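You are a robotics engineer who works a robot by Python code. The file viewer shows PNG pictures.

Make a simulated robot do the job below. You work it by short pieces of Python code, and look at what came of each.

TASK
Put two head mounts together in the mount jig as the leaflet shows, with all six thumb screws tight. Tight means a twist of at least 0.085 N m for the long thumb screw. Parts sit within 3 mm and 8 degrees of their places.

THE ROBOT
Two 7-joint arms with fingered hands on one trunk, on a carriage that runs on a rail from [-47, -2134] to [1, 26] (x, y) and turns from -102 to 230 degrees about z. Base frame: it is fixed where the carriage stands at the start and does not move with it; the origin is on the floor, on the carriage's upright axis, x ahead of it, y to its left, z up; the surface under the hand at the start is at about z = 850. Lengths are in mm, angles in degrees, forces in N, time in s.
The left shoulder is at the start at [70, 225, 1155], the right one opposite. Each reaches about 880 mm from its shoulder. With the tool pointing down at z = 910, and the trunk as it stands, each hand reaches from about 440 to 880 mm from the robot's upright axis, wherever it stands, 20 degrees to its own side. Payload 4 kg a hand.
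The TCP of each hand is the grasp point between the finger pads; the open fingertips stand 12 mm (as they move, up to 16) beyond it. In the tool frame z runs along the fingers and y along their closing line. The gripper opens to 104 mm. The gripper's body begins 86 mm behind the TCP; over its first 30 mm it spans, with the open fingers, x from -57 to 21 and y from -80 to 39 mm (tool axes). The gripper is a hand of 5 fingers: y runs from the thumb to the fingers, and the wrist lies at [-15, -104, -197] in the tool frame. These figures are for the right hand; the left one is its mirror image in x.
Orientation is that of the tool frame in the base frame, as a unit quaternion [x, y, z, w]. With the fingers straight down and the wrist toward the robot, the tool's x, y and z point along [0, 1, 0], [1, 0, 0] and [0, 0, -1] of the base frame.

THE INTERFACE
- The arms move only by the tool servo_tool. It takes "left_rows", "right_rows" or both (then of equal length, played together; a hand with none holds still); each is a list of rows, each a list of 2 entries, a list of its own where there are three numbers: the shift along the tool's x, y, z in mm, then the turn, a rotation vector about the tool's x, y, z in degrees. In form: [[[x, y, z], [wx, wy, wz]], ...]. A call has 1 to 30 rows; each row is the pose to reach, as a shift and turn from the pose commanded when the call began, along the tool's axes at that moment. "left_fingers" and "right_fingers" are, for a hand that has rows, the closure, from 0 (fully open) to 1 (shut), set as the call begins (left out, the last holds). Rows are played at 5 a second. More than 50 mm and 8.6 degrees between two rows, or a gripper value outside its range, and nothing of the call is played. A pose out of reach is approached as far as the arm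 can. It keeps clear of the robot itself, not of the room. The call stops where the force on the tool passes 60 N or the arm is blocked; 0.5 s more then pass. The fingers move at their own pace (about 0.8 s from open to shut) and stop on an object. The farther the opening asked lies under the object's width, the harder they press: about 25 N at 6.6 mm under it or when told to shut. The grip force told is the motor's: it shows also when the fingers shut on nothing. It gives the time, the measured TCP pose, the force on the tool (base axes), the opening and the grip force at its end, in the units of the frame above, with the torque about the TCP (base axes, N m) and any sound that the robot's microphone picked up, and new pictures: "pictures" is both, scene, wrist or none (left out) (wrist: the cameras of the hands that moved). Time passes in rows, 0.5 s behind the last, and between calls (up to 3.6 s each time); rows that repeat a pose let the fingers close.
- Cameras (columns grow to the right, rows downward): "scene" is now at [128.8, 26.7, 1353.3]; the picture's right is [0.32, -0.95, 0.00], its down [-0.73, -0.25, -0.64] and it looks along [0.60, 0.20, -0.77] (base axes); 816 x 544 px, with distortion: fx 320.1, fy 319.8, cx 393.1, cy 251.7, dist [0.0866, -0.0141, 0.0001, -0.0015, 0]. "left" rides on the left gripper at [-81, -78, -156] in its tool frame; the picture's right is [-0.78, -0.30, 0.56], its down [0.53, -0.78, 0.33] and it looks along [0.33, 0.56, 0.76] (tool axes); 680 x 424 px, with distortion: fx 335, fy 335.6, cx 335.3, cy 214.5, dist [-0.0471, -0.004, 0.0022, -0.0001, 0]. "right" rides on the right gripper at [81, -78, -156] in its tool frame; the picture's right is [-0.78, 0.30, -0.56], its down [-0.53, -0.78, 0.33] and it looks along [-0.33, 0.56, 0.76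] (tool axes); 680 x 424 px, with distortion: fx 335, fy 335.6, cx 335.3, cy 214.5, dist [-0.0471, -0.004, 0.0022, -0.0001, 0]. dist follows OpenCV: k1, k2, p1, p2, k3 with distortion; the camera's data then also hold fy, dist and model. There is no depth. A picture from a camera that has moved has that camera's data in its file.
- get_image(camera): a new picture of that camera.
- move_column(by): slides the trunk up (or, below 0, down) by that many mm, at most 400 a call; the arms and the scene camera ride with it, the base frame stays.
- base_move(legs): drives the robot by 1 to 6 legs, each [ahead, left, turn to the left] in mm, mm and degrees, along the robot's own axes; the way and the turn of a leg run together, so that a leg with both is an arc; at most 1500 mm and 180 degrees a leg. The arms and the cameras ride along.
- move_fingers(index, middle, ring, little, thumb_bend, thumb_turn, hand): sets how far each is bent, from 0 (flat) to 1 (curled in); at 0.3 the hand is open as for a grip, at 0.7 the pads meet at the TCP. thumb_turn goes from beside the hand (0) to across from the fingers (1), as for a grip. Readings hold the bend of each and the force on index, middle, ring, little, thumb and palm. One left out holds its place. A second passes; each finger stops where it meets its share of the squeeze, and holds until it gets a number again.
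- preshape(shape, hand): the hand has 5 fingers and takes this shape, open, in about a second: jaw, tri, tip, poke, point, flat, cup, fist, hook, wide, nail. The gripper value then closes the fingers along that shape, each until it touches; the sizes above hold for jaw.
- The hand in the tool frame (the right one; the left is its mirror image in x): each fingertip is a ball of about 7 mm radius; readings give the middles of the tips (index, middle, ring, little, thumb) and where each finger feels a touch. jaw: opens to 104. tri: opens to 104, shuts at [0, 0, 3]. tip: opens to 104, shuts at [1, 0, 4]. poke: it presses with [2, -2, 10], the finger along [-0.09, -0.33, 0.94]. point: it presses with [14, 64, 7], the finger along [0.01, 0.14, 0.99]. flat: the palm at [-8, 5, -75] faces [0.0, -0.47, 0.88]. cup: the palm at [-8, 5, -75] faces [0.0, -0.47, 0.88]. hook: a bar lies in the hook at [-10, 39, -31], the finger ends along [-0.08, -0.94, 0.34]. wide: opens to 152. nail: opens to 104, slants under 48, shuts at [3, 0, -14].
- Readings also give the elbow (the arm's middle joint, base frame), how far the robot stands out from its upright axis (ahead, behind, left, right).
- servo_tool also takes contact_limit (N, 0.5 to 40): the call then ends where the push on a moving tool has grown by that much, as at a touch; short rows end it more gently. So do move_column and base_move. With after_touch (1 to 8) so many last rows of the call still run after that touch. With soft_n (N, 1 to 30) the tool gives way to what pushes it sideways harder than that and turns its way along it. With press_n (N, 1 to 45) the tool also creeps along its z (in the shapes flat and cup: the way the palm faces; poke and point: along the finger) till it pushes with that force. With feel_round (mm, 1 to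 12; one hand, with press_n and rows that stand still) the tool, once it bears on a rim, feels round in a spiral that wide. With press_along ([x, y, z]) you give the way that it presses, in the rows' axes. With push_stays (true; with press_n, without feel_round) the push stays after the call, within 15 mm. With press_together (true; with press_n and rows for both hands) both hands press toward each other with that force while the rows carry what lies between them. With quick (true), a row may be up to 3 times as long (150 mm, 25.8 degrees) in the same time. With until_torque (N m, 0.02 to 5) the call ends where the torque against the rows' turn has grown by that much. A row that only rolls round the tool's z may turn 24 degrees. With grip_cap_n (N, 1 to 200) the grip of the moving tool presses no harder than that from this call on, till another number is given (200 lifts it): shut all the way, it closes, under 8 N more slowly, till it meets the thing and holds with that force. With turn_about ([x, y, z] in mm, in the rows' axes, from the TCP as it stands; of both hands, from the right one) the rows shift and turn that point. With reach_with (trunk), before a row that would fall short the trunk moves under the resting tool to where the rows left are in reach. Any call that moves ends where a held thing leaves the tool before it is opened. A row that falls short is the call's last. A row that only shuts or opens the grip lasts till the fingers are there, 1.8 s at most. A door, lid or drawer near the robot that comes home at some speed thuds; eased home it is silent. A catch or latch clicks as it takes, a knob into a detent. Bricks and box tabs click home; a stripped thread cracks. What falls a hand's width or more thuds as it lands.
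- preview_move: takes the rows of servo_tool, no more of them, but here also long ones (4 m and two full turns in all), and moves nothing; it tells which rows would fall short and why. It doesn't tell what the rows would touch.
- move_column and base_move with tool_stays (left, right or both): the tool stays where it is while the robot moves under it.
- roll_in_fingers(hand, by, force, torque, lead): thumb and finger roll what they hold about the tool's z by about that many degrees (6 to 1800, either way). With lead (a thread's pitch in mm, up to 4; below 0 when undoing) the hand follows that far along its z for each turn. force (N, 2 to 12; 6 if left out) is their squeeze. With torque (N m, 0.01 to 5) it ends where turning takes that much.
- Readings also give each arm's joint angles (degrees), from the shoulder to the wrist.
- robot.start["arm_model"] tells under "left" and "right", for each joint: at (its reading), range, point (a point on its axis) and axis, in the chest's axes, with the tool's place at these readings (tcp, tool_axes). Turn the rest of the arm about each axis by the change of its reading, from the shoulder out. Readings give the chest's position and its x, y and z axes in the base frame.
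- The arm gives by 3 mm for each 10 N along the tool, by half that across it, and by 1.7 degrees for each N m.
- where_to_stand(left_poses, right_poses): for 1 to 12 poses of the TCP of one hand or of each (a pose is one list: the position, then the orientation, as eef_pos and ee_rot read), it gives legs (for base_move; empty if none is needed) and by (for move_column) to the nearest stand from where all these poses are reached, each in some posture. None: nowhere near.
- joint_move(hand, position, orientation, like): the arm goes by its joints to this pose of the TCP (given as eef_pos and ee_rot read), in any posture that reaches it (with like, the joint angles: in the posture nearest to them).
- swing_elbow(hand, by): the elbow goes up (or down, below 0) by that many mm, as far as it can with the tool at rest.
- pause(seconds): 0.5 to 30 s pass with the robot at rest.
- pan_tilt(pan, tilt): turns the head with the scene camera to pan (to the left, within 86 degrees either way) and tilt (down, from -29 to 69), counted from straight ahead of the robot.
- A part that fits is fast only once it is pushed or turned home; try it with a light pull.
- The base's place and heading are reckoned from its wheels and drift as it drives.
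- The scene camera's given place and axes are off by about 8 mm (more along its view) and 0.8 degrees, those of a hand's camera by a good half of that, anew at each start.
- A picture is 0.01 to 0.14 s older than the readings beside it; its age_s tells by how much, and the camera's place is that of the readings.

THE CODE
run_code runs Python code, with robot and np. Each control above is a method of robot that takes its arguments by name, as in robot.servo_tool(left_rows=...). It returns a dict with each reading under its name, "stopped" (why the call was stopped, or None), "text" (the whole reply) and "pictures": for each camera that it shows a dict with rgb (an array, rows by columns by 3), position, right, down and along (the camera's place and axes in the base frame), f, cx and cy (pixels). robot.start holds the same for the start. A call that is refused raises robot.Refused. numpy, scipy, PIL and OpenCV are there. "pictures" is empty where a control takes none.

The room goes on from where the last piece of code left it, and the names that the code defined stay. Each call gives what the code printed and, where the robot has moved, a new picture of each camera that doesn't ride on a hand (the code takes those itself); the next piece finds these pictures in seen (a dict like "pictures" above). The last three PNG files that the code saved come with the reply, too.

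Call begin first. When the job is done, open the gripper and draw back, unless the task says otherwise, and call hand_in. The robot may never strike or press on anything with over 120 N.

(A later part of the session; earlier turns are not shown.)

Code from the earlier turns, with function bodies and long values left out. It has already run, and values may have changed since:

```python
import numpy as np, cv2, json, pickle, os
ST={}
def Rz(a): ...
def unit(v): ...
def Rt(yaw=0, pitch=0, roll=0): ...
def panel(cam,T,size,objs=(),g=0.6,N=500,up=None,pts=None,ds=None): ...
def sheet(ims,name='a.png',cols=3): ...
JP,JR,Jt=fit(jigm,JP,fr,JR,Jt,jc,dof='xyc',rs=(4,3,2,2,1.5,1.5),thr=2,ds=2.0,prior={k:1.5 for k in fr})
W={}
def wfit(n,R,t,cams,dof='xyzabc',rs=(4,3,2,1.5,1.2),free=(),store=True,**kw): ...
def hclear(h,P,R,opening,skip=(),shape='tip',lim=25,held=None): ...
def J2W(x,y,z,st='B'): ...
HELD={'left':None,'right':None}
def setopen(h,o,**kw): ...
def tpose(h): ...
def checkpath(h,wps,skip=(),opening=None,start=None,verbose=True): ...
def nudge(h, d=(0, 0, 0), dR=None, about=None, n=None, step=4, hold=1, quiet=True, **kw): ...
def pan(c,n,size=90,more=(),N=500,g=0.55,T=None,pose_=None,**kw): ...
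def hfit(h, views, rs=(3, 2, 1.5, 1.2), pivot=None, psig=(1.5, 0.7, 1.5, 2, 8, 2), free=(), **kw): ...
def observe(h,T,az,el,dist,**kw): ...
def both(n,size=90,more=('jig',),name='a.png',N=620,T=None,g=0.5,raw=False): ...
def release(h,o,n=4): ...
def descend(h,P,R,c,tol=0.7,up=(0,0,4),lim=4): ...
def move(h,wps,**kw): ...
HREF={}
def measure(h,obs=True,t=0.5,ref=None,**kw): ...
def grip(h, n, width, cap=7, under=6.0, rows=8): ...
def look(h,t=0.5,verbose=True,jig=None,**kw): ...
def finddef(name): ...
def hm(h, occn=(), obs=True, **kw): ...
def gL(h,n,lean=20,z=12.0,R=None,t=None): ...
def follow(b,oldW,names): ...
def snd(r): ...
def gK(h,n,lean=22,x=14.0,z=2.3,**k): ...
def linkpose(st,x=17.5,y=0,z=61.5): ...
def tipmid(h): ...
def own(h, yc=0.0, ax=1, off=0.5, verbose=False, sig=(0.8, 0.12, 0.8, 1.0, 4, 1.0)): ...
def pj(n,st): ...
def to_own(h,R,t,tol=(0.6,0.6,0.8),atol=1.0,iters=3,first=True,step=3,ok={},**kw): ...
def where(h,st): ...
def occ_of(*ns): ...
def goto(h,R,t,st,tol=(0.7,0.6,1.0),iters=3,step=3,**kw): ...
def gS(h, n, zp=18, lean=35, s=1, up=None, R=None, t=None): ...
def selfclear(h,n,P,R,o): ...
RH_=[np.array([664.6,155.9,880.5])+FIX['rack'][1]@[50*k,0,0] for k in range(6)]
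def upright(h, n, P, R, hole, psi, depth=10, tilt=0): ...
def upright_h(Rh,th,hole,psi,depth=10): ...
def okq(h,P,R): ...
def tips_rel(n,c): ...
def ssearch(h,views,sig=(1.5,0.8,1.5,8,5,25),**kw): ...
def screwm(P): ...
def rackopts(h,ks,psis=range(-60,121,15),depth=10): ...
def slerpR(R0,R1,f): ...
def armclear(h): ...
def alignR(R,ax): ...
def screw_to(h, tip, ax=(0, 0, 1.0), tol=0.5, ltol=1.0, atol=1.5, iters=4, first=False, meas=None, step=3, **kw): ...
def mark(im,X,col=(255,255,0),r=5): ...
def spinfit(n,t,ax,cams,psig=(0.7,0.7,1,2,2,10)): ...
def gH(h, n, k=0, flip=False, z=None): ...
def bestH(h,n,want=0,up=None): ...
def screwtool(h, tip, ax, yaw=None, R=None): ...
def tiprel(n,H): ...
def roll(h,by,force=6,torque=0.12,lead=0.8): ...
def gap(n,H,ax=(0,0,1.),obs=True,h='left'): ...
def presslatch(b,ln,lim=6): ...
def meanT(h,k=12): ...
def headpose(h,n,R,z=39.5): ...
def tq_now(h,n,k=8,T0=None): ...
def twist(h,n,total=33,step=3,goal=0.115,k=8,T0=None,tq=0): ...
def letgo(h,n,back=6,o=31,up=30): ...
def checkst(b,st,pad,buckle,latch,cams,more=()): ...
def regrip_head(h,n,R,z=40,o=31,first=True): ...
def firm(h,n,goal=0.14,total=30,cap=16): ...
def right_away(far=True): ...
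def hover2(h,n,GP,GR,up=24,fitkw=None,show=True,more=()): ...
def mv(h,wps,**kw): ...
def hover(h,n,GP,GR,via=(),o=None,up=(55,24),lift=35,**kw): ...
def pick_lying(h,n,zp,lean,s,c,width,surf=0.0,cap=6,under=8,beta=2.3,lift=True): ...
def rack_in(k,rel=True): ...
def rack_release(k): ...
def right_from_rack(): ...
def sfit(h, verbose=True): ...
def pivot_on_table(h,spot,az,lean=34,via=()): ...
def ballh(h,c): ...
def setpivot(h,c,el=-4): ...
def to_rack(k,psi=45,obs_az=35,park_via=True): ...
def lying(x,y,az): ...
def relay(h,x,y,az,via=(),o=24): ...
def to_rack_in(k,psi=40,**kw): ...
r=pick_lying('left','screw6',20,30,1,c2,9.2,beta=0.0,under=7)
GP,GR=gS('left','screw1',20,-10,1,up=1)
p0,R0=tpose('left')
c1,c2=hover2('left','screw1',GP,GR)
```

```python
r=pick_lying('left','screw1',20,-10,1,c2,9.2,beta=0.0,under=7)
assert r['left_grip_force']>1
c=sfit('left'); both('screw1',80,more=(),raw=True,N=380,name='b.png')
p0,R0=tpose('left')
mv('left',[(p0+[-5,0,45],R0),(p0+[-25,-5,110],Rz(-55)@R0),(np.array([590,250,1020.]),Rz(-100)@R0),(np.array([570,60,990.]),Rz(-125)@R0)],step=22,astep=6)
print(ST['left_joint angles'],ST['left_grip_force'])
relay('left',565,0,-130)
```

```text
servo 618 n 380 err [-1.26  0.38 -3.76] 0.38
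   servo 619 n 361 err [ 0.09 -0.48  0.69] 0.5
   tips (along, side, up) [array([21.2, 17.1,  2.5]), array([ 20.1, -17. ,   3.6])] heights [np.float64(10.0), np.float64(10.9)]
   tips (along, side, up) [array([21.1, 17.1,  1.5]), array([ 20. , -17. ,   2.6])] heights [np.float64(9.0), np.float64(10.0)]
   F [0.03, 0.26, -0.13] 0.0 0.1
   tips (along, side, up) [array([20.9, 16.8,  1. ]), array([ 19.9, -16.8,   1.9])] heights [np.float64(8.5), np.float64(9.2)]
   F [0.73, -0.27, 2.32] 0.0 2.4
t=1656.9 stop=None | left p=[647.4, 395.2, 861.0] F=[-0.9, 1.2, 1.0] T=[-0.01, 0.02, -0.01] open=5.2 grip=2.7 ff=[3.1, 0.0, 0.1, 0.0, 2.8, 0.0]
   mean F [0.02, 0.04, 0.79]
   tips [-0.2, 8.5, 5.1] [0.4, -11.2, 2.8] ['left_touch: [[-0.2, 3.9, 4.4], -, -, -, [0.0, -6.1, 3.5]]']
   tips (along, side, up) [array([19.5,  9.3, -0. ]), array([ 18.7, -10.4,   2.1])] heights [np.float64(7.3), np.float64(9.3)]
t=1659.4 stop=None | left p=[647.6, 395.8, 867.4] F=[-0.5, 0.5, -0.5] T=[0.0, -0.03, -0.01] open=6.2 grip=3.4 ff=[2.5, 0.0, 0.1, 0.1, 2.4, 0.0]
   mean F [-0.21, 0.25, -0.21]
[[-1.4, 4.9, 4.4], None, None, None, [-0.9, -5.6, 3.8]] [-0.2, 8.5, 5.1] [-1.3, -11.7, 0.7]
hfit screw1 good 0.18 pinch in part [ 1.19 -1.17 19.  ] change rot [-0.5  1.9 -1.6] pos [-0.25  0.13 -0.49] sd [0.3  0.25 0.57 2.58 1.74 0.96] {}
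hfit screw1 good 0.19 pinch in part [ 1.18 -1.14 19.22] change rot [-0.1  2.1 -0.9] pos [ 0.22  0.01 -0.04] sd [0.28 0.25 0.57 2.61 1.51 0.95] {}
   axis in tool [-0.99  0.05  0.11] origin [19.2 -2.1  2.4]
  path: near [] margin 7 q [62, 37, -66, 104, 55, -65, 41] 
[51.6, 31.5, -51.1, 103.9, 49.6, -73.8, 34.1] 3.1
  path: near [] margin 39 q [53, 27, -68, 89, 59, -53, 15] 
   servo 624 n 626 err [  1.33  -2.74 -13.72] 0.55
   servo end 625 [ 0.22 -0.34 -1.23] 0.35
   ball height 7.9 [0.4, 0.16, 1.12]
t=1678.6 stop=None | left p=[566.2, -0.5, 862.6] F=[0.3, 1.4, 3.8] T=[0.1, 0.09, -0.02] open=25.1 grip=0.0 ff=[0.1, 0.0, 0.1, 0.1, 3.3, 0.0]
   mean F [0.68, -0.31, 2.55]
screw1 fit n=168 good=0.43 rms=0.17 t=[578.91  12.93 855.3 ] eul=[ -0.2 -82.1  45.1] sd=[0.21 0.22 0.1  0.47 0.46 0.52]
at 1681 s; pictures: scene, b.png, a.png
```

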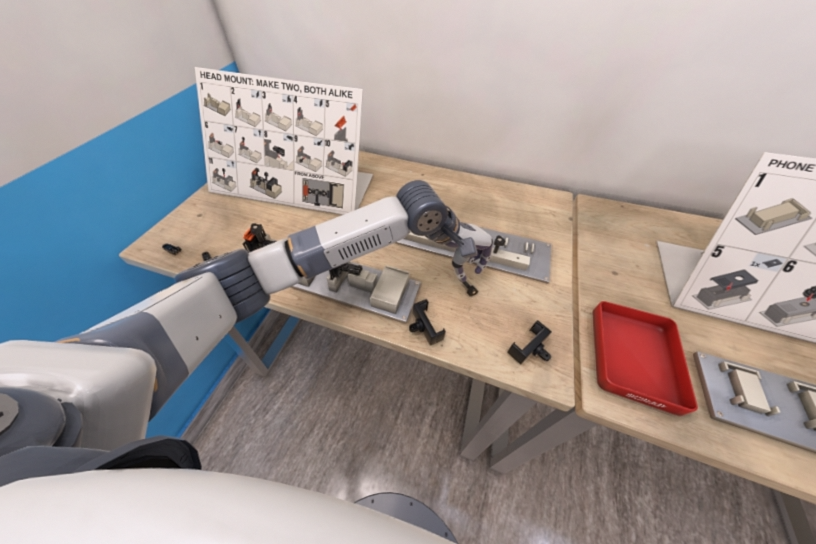

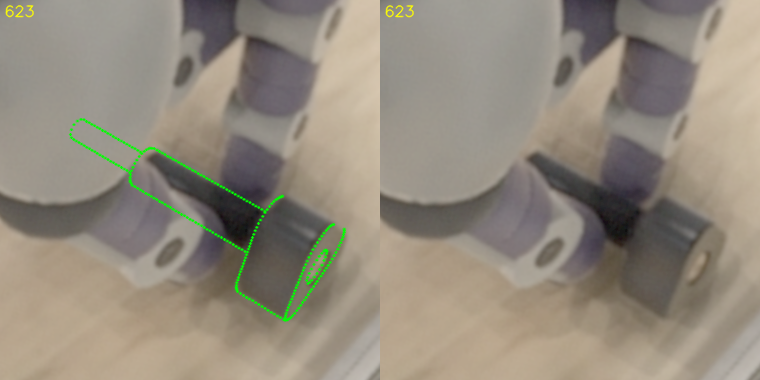

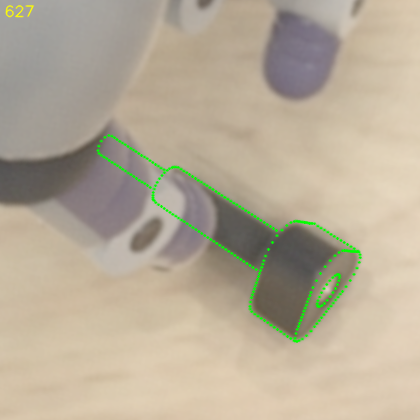

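```python
GP,GR=gS('left','screw1',19,30,1,up=2.5); setopen('left',18)
mv('left',[(GP+[0,0,52],GR)],astep=6)
c1,c2=hover2('left','screw1',GP,GR,show=False)
r=pick_lying('left','screw1',20,30,1,c2,9.2,beta=0.0,under=7)
assert r['left_grip_force']>1
nudge('left',[0,0,12],step=3); c=sfit('left'); both('screw1',80,more=(),raw=True,N=380,name='c.png')
ok=to_rack_in(0,psi=35)
```

```text
path: near [] margin 38 q [54, 19, -76, 102, 15, -77, 23] 
loc 628 left n 490 d [-0.08  0.88 -1.   -0.09  0.02  0.01] sd 0.09 tcp [564.73  -1.42 917.06]
  path: near [] margin 38 q [50, 19, -75, 99, 12, -75, 22] 
loc 629 left n 453 d [-0.08  0.13 -0.12 -0.06 -0.05 -0.04] sd 0.07 tcp [565.03   0.13 888.73]
screw1 fit n=258 good=0.62 rms=0.16 t=[578.94  13.14 855.29] eul=[ -0.9 -82.1  46. ] sd=[0.32 0.25 0.26 0.76 0.68 0.36]
[50.1, 18.7, -74.9, 99.5, 11.4, -74.7, 21.6]
   servo 630 n 419 err [ 1.   -0.46 -4.69] 0.26
   servo 631 n 402 err [-0.36  0.12 -0.53] 0.26
   tips (along, side, up) [array([19.7, 16.6,  3.5]), array([ 20.8, -15.6,   4.7])] heights [np.float64(10.9), np.float64(12.3)]
   tips (along, side, up) [array([19.2, 16.6,  1.6]), array([ 20.3, -15.6,   2.9])] heights [np.float64(9.0), np.float64(10.4)]
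   F [0.65, -0.11, -0.12] 0.0 0.0
   tips (along, side, up) [array([19.2, 16.6,  0.7]), array([ 20.3, -15.6,   2. ])] heights [np.float64(8.1), np.float64(9.5)]
   F [0.56, 0.7, 2.6] 1.4 1.1
t=1696.9 stop=None | left p=[564.1, -2.1, 862.4] F=[0.1, -1.3, 3.0] T=[-0.03, -0.03, -0.06] open=6.6 grip=6.5 ff=[7.6, 0.0, 0.1, 0.1, 5.0, 0.0]
   mean F [0.75, -0.71, 2.72]
   tips [-1.2, 10.0, 3.8] [0.6, -9.5, 2.3] ['left_touch: [[-2.3, 7.0, 7.0], -, -, -, [-1.0, -4.5, 2.7]]']
   tips (along, side, up) [array([20.8, 10.3,  1. ]), array([20.3, -9.2,  3.3])] heights [np.float64(8.6), np.float64(10.9)]
t=1699.2 stop=None | left p=[564.2, -1.3, 868.5] F=[-0.5, -0.4, -0.5] T=[-0.03, 0.02, -0.01] open=5.5 grip=2.7 ff=[2.7, 0.0, 0.0, 0.0, 2.7, 0.0]
   mean F [0.04, 0.09, -0.17]
[[-0.8, 4.8, 5.4], None, None, None, [-0.7, -5.0, 3.5]] [-1.3, 10.6, 5.3] [-0.4, -10.9, 3.7]
hfit screw1 good 0.33 pinch in part [ 3.22  0.74 20.29] change rot [0.  1.6 2.5] pos [-0.54 -0.13  0.91] sd [0.47 0.26 0.54 1.77 1.77 1.33] {}
hfit screw1 good 0.33 pinch in part [ 3.28  0.75 20.21] change rot [ 0.  -0.4  0.3] pos [-0.09  0.01 -0.  ] sd [0.46 0.26 0.54 1.8  1.8  1.31] {}
   axis in tool [-0.8  -0.04 -0.6 ] origin [14.2  1.5 18. ]
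[(17.0, 'wrist', 'latch1'), (20.6, 'index', 'rack'), (20.6, 'thumb', 'rack')]
  path: near [] margin 34 q [23, 28, -26, 99, 18, -49, 87] 
[21.3, 25.2, -22.7, 99.2, 17.6, -50.0, 83.9] [2.8, 0.1, 0.0, 0.1, 2.9, 0.1] [(45.5, 'fore', 'latch1'), (55.4, 'fore', 'base2')]
  path: near [] margin 16 q [73, 81, -73, 128, 51, -52, 49] 
  obs 1.12 [691.  93. 972.] [69, 14, -93, 81, -5, -35, 28] 37 ((33, 19, 202), array([224., 143.]), 31) of 66
  obs 1.21 [705.  64. 947.] [72, 13, -93, 75, 21, -37, 18] 36 ((38, 27, 200), array([252.,  93.]), 50) of 66
  path: near [] margin 15 q [59, 13, -79, 81, -2, -34, 10] 
loc 636 right n 86 d [-0.11  1.33 -0.07 -0.01  0.07 -0.05] sd 0.19 tcp [694.28  94.57 973.65]
ssearch [ 0.1  0.5 -0.1 -1.   3.3 -2.8] 944 -> 991
hfit screw1 good 0.35 pinch in part [ 3.26  0.75 19.76] change rot [-1.8  0.4  2.1] pos [-0.44 -0.63 -0.16] sd [0.1  0.22 0.12 1.16 0.29 0.84] {}
hfit screw1 good 0.34 pinch in part [ 3.25  0.65 19.66] change rot [-0.8 -0.2 -0.1] pos [-0.06 -0.11 -0.07] sd [0.1  0.21 0.12 1.1  0.27 0.83] {}
[(18.0, 'wrist', 'latch1'), (18.9, 'thumb', 'rack'), (19.1, 'index', 'rack')]
   tip err [  0.37   3.35 -19.63] tilt 0.8
   tip err [1.4  0.47 0.3 ] tilt 0.5
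   tip err [0.36 0.24 0.16] tilt 0.5
   tip [ 0.   0.8 -1.9] [0.007 0.01  1.   ] F [0.07, 0.06, 0.09]
   tip [  0.3  -0.1 -11.1] [0.011 0.01  1.   ] F [-0.06, -0.22, 0.4]
True
at 1726 s; pictures: scene, c.png, b.png, a.png
```

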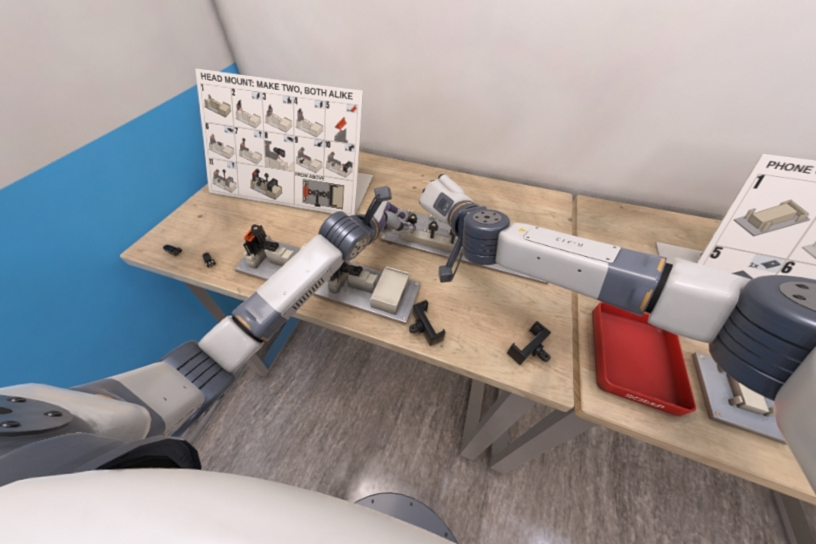

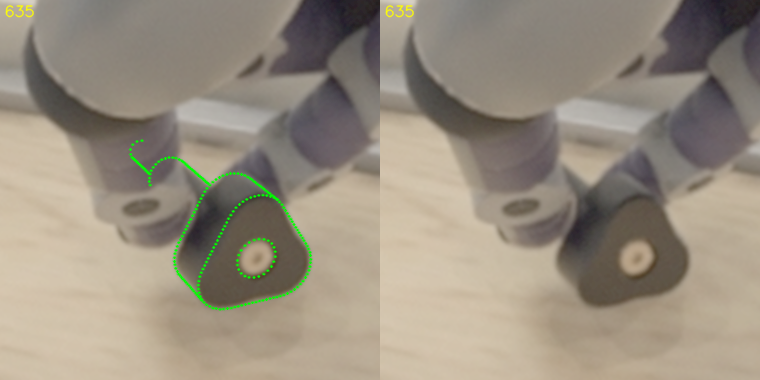

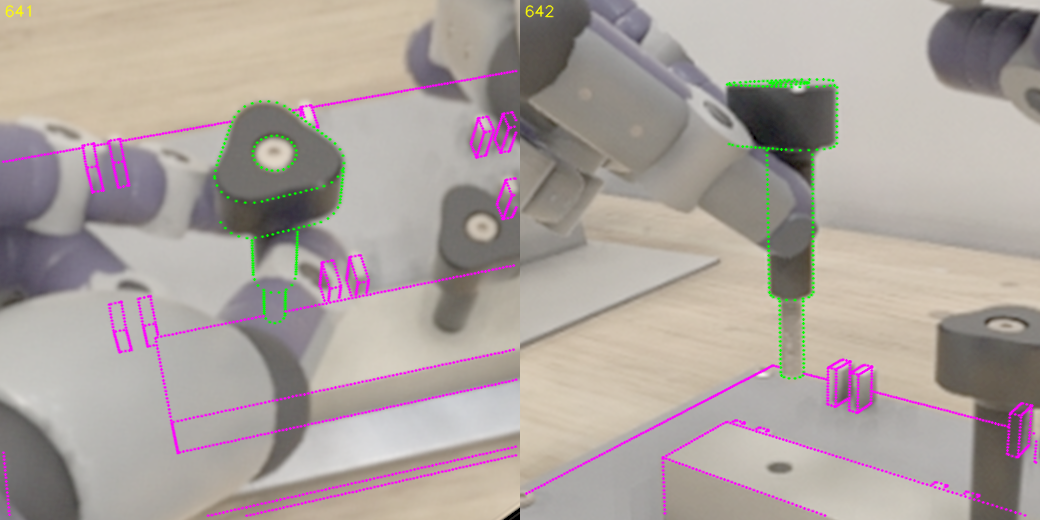

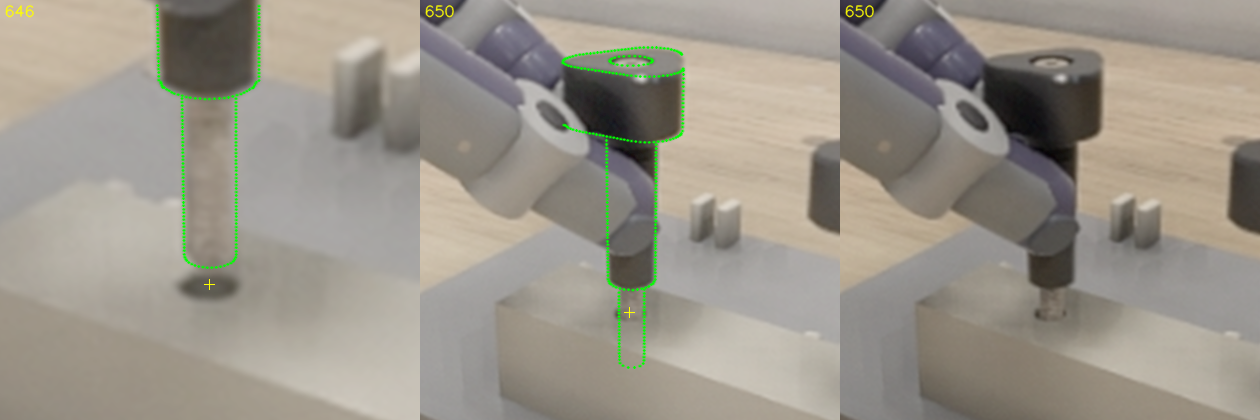

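```python
r=release('left',22,3); setopen('left',38); W['screw1']=(W['screw1'][0],RH_[0].copy())
p0,R0=tpose('left'); b=-unit([R0[0,2],R0[1,2],0])
print(checkpath('left',[(p0+b*8+[0,0,20],R0),(p0+b*20+[0,0,60],R0)]))
nudge('left',b*8+[0,0,20],step=5); nudge('left',b*12+[0,0,40],step=10)
cl=look('left',verbose=False); cr=look('right',0,verbose=False); spinfit('screw1',RH_[0],[0,0,1],[cl,cr])
right_from_rack()
def head_pick(n,want=0,via=(),lift=30):
    k,fl=bestH('left',n,want); GP,GR=gH('left',n,k,fl); p0,R0=tpose('left'); setopen('left',32)
    mv('left',[(p0+[0,0,lift],R0)]+list(via)+[(GP+[0,0,85],GR),(GP+[0,0,28],GR)],astep=7)
    c2=look('left'); wfit(n,*W[n],[c2],psig=[0.4,0.4,0.1,0.4,0.4,4],rs=(2,1.5,1.2)); GP,GR=gH('left',n,k,fl)
    c=descend('left',GP,GR,c2,tol=0.8)
    c=grip('left',n,22.1,cap=7,under=7)
    r=nudge('left',[0,0,28],step=2.5,quiet=False,contact_limit=4); snd(r); assert not r['stopped'] and r['left_grip_force']>1.5
    c=look('left',verbose=False); hfit('left',[c],verbose=True,psig=(0.6,0.4,0.3,1.5,2.5,4),rs=(3,2,1.5,1.2)); measure.c=c; measure.co=None; HREF['left']=HELD['left']
    n,Rh,th=HELD['left']; print('   axis in tool',Rh[:,2].round(3),'tip',(th-18*Rh[:,2]).round(1),'head',(th+38*Rh[:,2]).round(1),'tips',tipmid('left'))
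    both(n,80,more=(),raw=True,N=420)
head_pick('screw1',0)
```

```text
t=1727.1 stop=None | left p=[661.9, 162.3, 907.9] F=[0.1, -0.7, -0.6] T=[0.0, 0.02, 0.0] open=23.4 grip=0.0 ff=[0.1, 0.0, 0.0, 0.0, 0.0, 0.1]
   mean F [-0.03, 0.11, -0.01]
  path: near [(8.7, 'thumb', 'screw1'), (10.8, 'index', 'screw1')] margin 41 q [21, 28, -20, 103, 21, -53, 82] 
(8.7, None)
screw1 score 0.41 shoulder [664.91 155.8  880.44] axis [-0.005 -0.     1.   ] lobe az 10.7
  path: near [] margin 15 q [61, 87, -46, 124, 62, -71, 50] 
  head pinch yaw 10.7 index on lobe
  path: near [] margin 29 q [60, 30, -63, 86, 31, -79, 60] 
loc 653 left n 837 d [-0.82  0.88  0.3  -0.04  0.07 -0.02] sd 0.06 tcp [666.52 157.07 949.72]
screw1 fit n=121 good=0.32 rms=0.18 t=[664.92 155.74 880.43] eul=[ 0.1 -0.2  9.6] sd=[0.19 0.22 0.1  0.31 0.32 1.92]
   servo 654 n 767 err [ 0.55  0.48 -3.73] 0.21
   servo 655 n 755 err [-0.29 -0.33 -0.08] 0.55
t=1747.9 stop=None | left p=[667.7, 156.9, 921.2] F=[-0.5, 0.5, -0.9] T=[0.04, 0.02, -0.01] open=20.2 grip=3.5 ff=[2.5, 0.0, 0.0, 0.1, 2.6, 0.0]
   mean F [-0.06, 0.06, 0.04]
   tips [-0.9, 16.2, 4.1] [0.1, -17.0, 3.8] ['left_touch: [[-1.0, 10.5, 3.7], -, -, -, [-0.8, -11.6, 2.8]]']
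t=1750.7 stop=None | left p=[666.2, 158.6, 949.6] F=[1.0, 0.9, 0.0] T=[0.04, 0.04, 0.02] open=20.1 grip=3.2 ff=[2.7, 0.0, 0.0, 0.0, 2.8, 0.1]
hfit screw1 good 0.33 pinch in part [ 2.27  0.76 38.46] change rot [-0.  -0.3  0.2] pos [ 0.02  0.03 -0.  ] sd [0.24 0.24 0.28 0.44 0.42 2.4 ] {}
   axis in tool [ 0.001  0.008 -1.   ] tip [-0.8 -2.7 59.7] head [-0.7 -2.3  3.7] tips [-0.2 -0.3  4.2]
at 1751 s; pictures: scene, a.png
```

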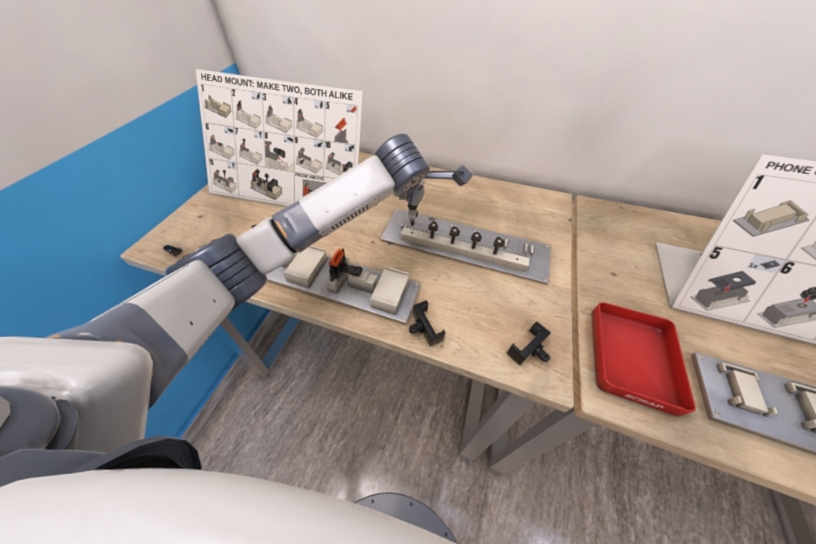

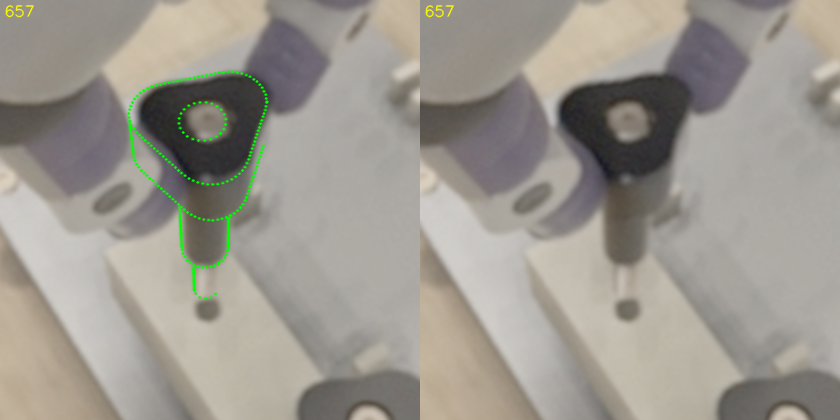

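```python
def carry_screw(H,st,yaw=-1.3,obs=None):
    n=HELD['left'][0]
    PF,PR=screwtool('left',H-[0,0,18],[0,0,1],yaw); print(okq('left',PF,PR),hclear('left',PF,PR,30,skip=(n,))[:3])
    p0,R0=tpose('left'); hi=PF[2]+85
    mv('left',[(np.r_[p0[:2],hi-20],R0),(np.r_[(p0[:2]+PF[:2])/2,hi],PR),(PF+[0,0,85],PR),(PF+[0,0,34],PR)],step=22)
    assert ST['left_grip_force']>1
    if st=='B': move('right',[(np.array([500,-150,1080.]),Rt(20,20))]); co=observe('right',H+[0,0,14],50,18,215,tol=(18,8,25),oth=[(PF,PR),(PF,Rz(25)@PR),(PF,Rz(-25)@PR)],n=500)
    else: move('right',[(np.array([500,-100,1080.]),Rt(20,20)),(np.array([500,100,1040.]),Rt(40,25))]); co=observe('right',H+[0,0,14],52,18,255,tol=(20,10,35),oth=[(PF,PR),(PF,Rz(25)@PR),(PF,Rz(-25)@PR)],n=600)
    measure('left',verbose=True)
HB1=J2W(17.7,0.1,69.2,'B')
carry_screw(HB1,'B')
both('screw1',100,more=('buckle2','link4','latch1'),T=HB1+[0,0,25],N=560)
```

```text
(18, [32, 59, -41, 126, 37, -77, 52]) [(7.1, 'thumb', 'latch1'), (8.5, 'index', 'latch1'), (14.7, 'thumb', 'base2')]
  path: near [(4.4, 'held', 'latch1'), (9.1, 'held', 'buckle2'), (11.8, 'held', 'base2')] margin 15 q [62, 68, -72, 128, 45, -71, 62] 
  path: near [] margin 7 q [67, 62, -71, 137, 34, -63, 61] 
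  obs 0.88 [524. 148. 910.] [49, 15, -87, 99, -15, -51, 84] 38 ((46, 23, 198), array([169., 128.]), 67) of 101
  obs 0.96 [539. 165. 930.] [61, 17, -92, 94, -1, -26, 57] 40 ((57, 19, 212), array([230., 129.]), 43) of 101
  path: near [] margin 8 q [38, 13, -73, 99, -14, -47, 68] 
loc 658 right n 85 d [ 0.02  1.43 -1.15 -0.04  0.05  0.03] sd 0.24 tcp [525.24 145.39 911.93]
hfit screw1 good 0.31 pinch in part [ 1.92  0.97 38.49] change rot [-0.5  1.  -0.1] pos [-0.21  0.35  0.03] sd [0.21 0.23 0.14 0.45 0.45 1.65] {}
at 1763 s; pictures: scene, a.png
```

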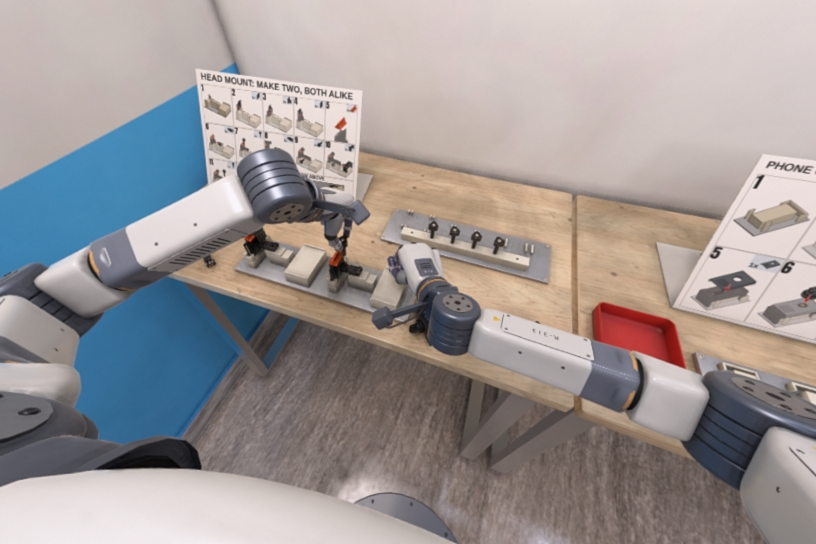

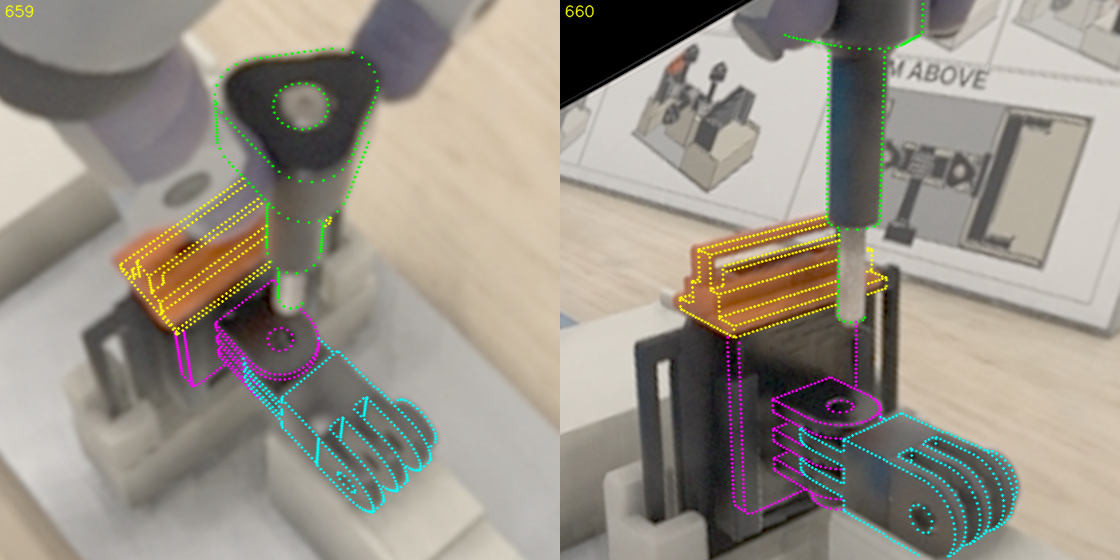

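```python
def insert_screw(H,ax=(0,0,1.),first=False):
    n=HELD['left'][0]; ax=unit(ax)
    screw_to('left',H+ax*3.5,ax,first=first,contact_limit=2)
    for depth in (3,9,17.5):
        Rn,tn=W[n]; e=tn-18*Rn[:,2]-H; side=e-ax*(e@ax)
        r=nudge('left',-side*0.6-ax*(depth+e@ax),step=0.8,contact_limit=2.5,hold=2); snd(r); measure('left'); e=tiprel(n,H)
        if r['stopped']: print('   stopped'); break
    return -(JR@e)@ax
dep=insert_screw(HB1); print(dep)
both('screw1',70,more=('buckle2',),T=HB1+[0,0,12],N=480,raw=True)
```

```text
tip err [ -1.78   1.05 -14.27] tilt 1.3
   tip err [-0.58 -2.67  0.69] tilt 2.1
   tip err [ 0.01  0.66 -0.68] tilt 0.6
   tip err [ 0.08  0.69 -0.75] tilt 0.7
   tip err [ 0.5  -0.14  0.59] tilt 0.7
t=1770.5 stop=stopped in row 8 (left hand): the force on the tool changed by as much as was asked | left p=[492.2, 254.8, 979.1] F=[0.0, 0.7, 1.6] T=[0.03, 0.06, 0.01] open=20.0 grip=4.6 ff=[3.9, 0.0, 0.0, 0.0, 4.4, 0.1]
hfit screw1 good 0.25 pinch in part [ 1.09  0.3  38.44] change rot [ 0.3  0.1 -0.1] pos [ 0.44  0.56 -0.38] sd [0.25 0.27 0.16 0.44 0.44 1.83] {}
   tip rel (jig) [-0.4 -0.2  0.1] axis [-0.01   0.006  1.   ] F [-0.1 -0.2  1.1]
   stopped
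-0.1464794549385714
at 1772 s; pictures: scene, a.png
```

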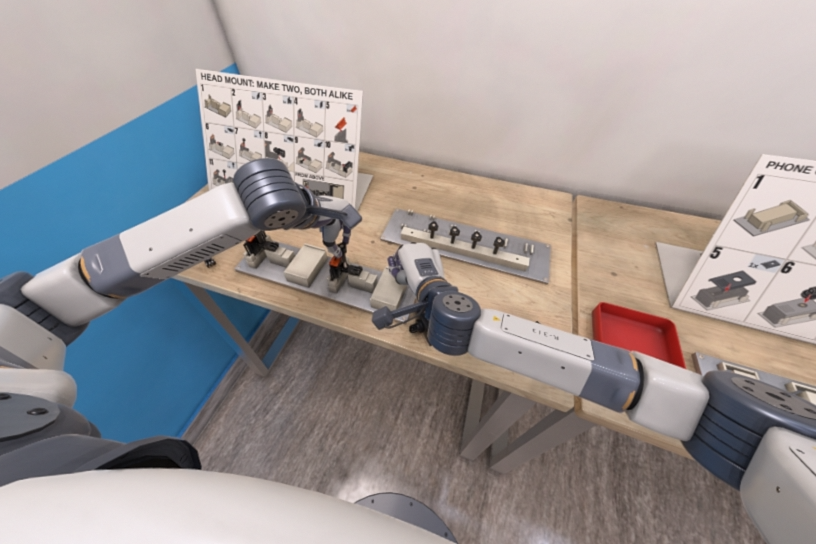

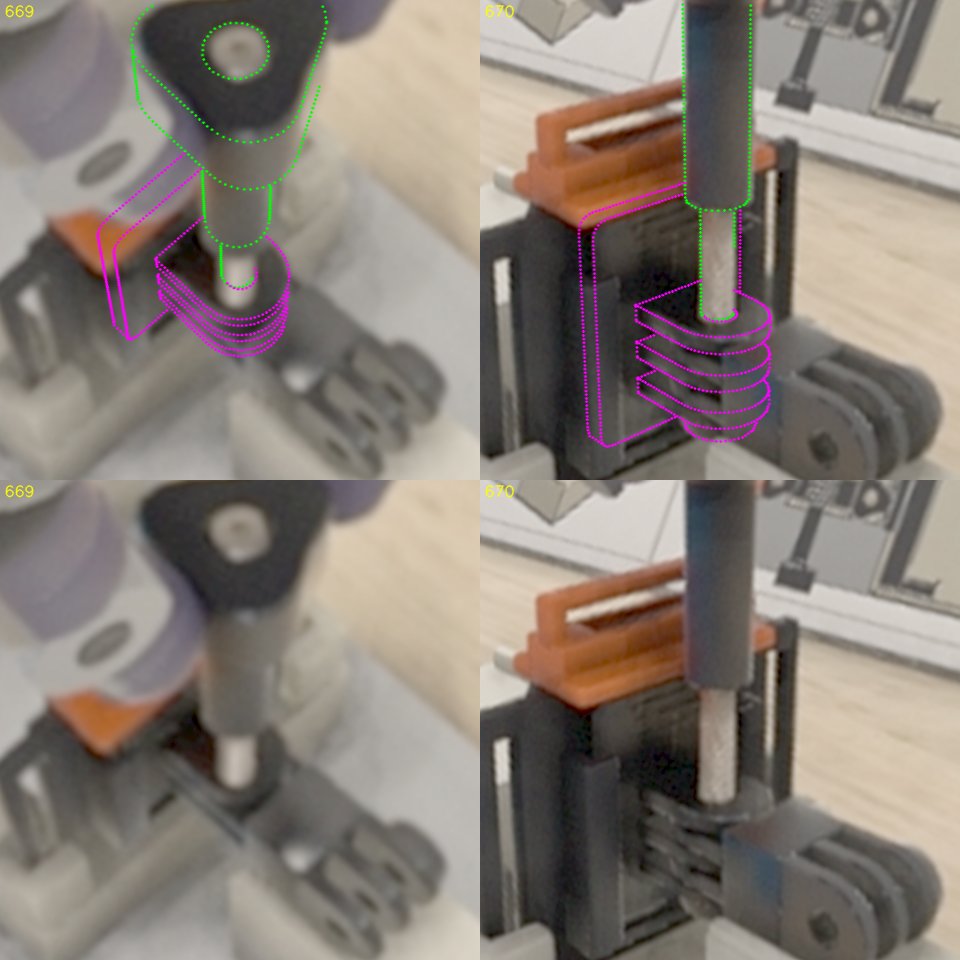

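```python
import time
for n in ['insert_screw','screw_to','screwtool','tiprel','roll','gap','headpose','regrip_head','firm','twist','letgo','mark','look','pan','panel','both','own','carry_screw']:
    try:
        finddef(n)
    except Exception as e:
        print(n,'ERR',e)
```

```text
at 1772 s; pictures: none, as the robot has not moved
```

```python
import inspect
r=finddef('insert_screw'); print(type(r))
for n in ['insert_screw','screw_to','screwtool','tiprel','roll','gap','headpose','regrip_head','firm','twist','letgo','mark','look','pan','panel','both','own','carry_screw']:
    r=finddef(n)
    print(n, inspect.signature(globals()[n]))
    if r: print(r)
```

```text
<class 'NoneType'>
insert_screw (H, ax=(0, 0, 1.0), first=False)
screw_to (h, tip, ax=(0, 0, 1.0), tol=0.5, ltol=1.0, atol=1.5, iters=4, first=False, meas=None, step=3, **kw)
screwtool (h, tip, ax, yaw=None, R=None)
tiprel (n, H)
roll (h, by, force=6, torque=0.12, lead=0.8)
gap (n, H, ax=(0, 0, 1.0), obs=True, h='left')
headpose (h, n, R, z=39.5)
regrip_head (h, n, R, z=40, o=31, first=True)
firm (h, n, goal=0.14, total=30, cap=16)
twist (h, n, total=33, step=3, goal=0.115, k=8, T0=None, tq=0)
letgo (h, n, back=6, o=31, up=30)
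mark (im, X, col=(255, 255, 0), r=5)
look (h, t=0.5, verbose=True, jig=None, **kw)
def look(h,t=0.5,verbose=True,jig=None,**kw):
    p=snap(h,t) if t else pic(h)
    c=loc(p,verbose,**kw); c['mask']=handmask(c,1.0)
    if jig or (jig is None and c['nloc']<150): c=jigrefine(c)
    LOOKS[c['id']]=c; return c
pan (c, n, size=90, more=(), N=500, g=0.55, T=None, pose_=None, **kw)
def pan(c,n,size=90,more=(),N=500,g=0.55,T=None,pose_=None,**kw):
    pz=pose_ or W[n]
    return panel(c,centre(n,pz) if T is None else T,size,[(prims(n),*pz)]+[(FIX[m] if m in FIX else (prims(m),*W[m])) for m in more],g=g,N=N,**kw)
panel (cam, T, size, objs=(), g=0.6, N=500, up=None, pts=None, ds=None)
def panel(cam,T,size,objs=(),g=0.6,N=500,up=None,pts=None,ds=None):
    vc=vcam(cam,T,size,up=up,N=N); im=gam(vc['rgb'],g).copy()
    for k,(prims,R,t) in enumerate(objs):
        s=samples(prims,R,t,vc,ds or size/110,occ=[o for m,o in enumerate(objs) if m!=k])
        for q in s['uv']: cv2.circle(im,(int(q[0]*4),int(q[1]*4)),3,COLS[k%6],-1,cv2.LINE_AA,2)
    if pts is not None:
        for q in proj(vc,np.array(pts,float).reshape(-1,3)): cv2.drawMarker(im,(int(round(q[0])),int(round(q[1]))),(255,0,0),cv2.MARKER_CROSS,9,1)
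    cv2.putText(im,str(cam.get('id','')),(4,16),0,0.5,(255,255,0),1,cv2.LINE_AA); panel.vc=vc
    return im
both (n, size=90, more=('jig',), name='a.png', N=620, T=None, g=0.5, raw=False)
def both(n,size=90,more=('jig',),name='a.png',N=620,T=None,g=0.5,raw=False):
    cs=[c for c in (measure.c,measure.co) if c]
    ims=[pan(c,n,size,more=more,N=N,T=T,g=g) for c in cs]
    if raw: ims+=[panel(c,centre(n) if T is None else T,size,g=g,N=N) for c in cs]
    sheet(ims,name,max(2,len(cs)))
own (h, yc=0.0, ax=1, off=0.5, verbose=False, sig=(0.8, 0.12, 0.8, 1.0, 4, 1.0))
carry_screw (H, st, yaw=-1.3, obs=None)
at 1772 s; pictures: none, as the robot has not moved
```

```python
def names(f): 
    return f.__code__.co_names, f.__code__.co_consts
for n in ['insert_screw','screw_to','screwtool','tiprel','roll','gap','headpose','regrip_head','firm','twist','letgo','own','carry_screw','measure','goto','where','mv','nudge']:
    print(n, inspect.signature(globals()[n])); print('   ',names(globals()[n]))
```

```text
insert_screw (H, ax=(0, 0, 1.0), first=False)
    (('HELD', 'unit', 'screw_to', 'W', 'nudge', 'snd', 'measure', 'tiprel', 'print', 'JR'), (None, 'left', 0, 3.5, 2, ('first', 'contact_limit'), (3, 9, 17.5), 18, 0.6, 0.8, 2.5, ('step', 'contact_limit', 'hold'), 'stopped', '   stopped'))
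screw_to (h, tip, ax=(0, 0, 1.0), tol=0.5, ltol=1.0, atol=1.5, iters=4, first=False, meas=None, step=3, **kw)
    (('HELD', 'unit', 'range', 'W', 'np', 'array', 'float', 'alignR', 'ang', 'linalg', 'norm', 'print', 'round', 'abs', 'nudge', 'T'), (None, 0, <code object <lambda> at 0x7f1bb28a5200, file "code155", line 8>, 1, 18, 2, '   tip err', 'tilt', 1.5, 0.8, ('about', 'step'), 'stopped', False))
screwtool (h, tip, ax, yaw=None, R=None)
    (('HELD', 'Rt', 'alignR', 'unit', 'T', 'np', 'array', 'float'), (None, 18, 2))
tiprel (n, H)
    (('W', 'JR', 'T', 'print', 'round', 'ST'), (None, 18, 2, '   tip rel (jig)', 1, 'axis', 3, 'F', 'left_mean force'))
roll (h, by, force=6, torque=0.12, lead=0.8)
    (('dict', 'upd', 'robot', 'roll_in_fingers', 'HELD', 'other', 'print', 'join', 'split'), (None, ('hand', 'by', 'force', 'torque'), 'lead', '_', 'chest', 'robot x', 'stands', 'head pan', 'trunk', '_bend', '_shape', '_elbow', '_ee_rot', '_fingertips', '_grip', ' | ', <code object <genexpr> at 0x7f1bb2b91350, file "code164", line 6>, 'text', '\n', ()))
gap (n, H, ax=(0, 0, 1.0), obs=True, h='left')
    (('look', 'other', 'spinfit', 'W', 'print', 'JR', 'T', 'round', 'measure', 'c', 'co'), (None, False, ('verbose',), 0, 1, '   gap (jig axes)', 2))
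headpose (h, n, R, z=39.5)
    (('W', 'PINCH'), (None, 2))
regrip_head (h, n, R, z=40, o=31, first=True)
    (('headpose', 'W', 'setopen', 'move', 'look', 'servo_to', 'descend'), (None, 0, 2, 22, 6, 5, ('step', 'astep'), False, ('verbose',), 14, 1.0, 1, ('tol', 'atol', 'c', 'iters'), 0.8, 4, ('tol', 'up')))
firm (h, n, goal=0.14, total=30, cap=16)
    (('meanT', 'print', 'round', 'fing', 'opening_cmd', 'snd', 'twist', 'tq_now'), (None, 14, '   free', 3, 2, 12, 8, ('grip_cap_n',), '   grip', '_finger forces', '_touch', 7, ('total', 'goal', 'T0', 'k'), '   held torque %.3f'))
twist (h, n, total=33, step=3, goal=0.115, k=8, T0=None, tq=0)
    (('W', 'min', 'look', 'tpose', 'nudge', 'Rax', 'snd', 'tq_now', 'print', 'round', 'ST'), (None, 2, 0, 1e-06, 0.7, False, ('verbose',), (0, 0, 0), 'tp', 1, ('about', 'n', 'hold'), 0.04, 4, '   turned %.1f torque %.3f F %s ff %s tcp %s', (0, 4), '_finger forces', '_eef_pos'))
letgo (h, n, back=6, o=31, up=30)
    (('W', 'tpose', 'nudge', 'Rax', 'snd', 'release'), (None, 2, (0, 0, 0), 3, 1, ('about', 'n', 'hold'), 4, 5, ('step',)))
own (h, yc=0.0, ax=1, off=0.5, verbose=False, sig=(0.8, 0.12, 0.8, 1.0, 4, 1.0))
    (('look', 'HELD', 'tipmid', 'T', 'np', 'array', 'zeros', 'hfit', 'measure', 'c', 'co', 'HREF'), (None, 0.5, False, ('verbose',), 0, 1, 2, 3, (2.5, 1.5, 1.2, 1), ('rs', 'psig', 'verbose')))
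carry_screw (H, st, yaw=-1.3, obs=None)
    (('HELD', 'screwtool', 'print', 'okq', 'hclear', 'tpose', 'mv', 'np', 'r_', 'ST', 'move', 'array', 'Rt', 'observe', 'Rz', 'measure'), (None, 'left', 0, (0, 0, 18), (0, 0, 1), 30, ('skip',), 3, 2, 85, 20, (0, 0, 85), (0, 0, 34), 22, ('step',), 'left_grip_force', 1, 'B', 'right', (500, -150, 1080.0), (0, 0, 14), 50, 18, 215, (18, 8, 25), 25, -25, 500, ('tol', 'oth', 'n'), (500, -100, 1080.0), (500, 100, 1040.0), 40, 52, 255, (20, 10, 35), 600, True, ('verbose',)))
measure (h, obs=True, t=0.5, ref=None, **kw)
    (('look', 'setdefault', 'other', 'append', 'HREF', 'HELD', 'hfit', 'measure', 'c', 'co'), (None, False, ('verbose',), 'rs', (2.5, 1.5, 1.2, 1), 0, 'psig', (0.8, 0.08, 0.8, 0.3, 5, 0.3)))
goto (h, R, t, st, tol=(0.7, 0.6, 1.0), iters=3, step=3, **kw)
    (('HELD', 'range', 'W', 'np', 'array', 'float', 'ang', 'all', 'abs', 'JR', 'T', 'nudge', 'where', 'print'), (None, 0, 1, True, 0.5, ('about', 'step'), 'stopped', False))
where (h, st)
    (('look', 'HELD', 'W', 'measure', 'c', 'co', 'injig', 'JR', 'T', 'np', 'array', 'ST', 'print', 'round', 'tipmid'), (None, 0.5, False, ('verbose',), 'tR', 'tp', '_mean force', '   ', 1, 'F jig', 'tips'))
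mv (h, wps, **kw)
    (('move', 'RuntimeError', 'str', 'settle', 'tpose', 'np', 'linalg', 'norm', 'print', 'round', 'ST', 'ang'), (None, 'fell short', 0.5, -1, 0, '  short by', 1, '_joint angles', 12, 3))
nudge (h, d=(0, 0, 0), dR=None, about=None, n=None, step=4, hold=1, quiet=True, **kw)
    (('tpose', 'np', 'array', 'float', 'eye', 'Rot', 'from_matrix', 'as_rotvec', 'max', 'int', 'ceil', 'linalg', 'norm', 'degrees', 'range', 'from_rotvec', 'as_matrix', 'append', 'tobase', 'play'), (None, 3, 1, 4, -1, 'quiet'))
at 1772 s; pictures: none, as the robot has not moved
```

```python
measure('left') if False else None
cl=look('left',jig=True); cr=look('right',jig=True)
n='screw1'
print(HELD['left'][0] if HELD.get('left') else None, HELD.get('left'))
print(W[n], HB1)
sheet([pan(c,n,45,more=('link4',),N=620,T=HB1+[0,0,5]) for c in (cl,cr)]+[panel(c,HB1+[0,0,5],45,g=0.5,N=620) for c in (cl,cr)],'a.png',2)
```

```text
loc 671 left n 521 d [-0.53  0.33  0.59 -0.05 -0.    0.03] sd 0.16 tcp [492.17 254.16 979.51]
loc 672 right n 81 d [ 0.    1.35 -1.24 -0.04  0.04  0.04] sd 0.25 tcp [525.17 145.4  912.01]
screw1 ('screw1', array([[-0.014,  0.999, -0.04 ],
       [ 1.   ,  0.013, -0.011],
       [-0.011, -0.04 , -0.999]]), array([ 1.242, -0.663, 41.734]))
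(array([[ 0.999,  0.035,  0.007],
       [-0.035,  0.999,  0.009],
       [-0.006, -0.01 ,  1.   ]]), array([490.725, 253.346, 937.889])) [490.805 252.77  919.743]
at 1773 s; pictures: scene, a.png
```

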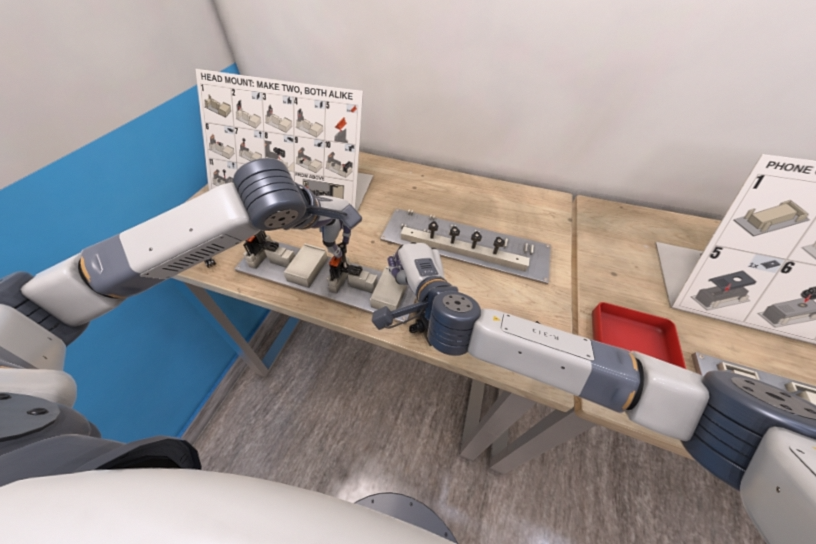

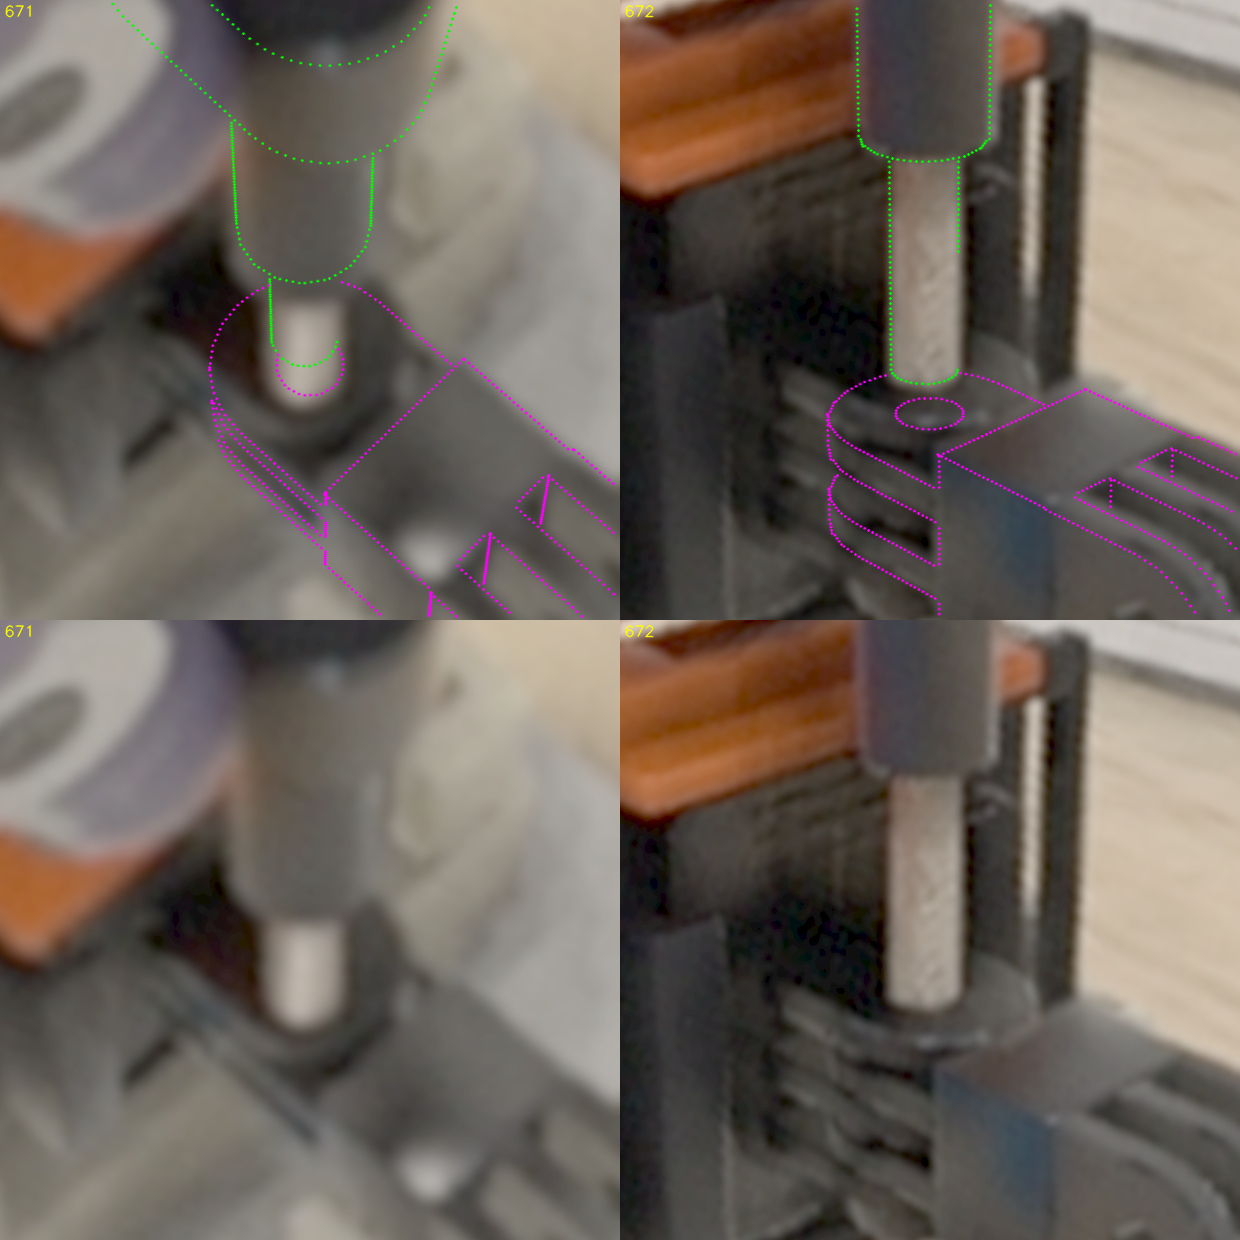

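```python
nudge('left',(0,0,4),step=2)
measure('left',verbose=True,psig=(1.5,0.5,1.5,3,5,3))
tiprel('screw1',HB1)
cl,cr=measure.c,measure.co
sheet([pan(c,n,70,more=('link4',),N=620,T=HB1+[0,0,20]) for c in (cl,cr)]+[panel(c,HB1+[0,0,5],40,g=0.5,N=620) for c in (cl,cr)],'a.png',2)
print(cl['position'],cr['position'])
finddef('hfit')
```

```text
hfit screw1 good 0.26 pinch in part [ 1.09  0.66 38.56] change rot [-0.9 -0.1 -0.5] pos [-0.35 -0.01  0.13] sd [0.25 0.26 0.16 0.47 0.47 2.46] {}
   tip rel (jig) [0.  0.6 3. ] axis [-0.011 -0.009  1.   ] F [ 0.3  0.1 -0.3]
[ 419.388  183.266 1143.53 ] [ 365.422  119.737 1011.646]
at 1777 s; pictures: scene, a.png
```

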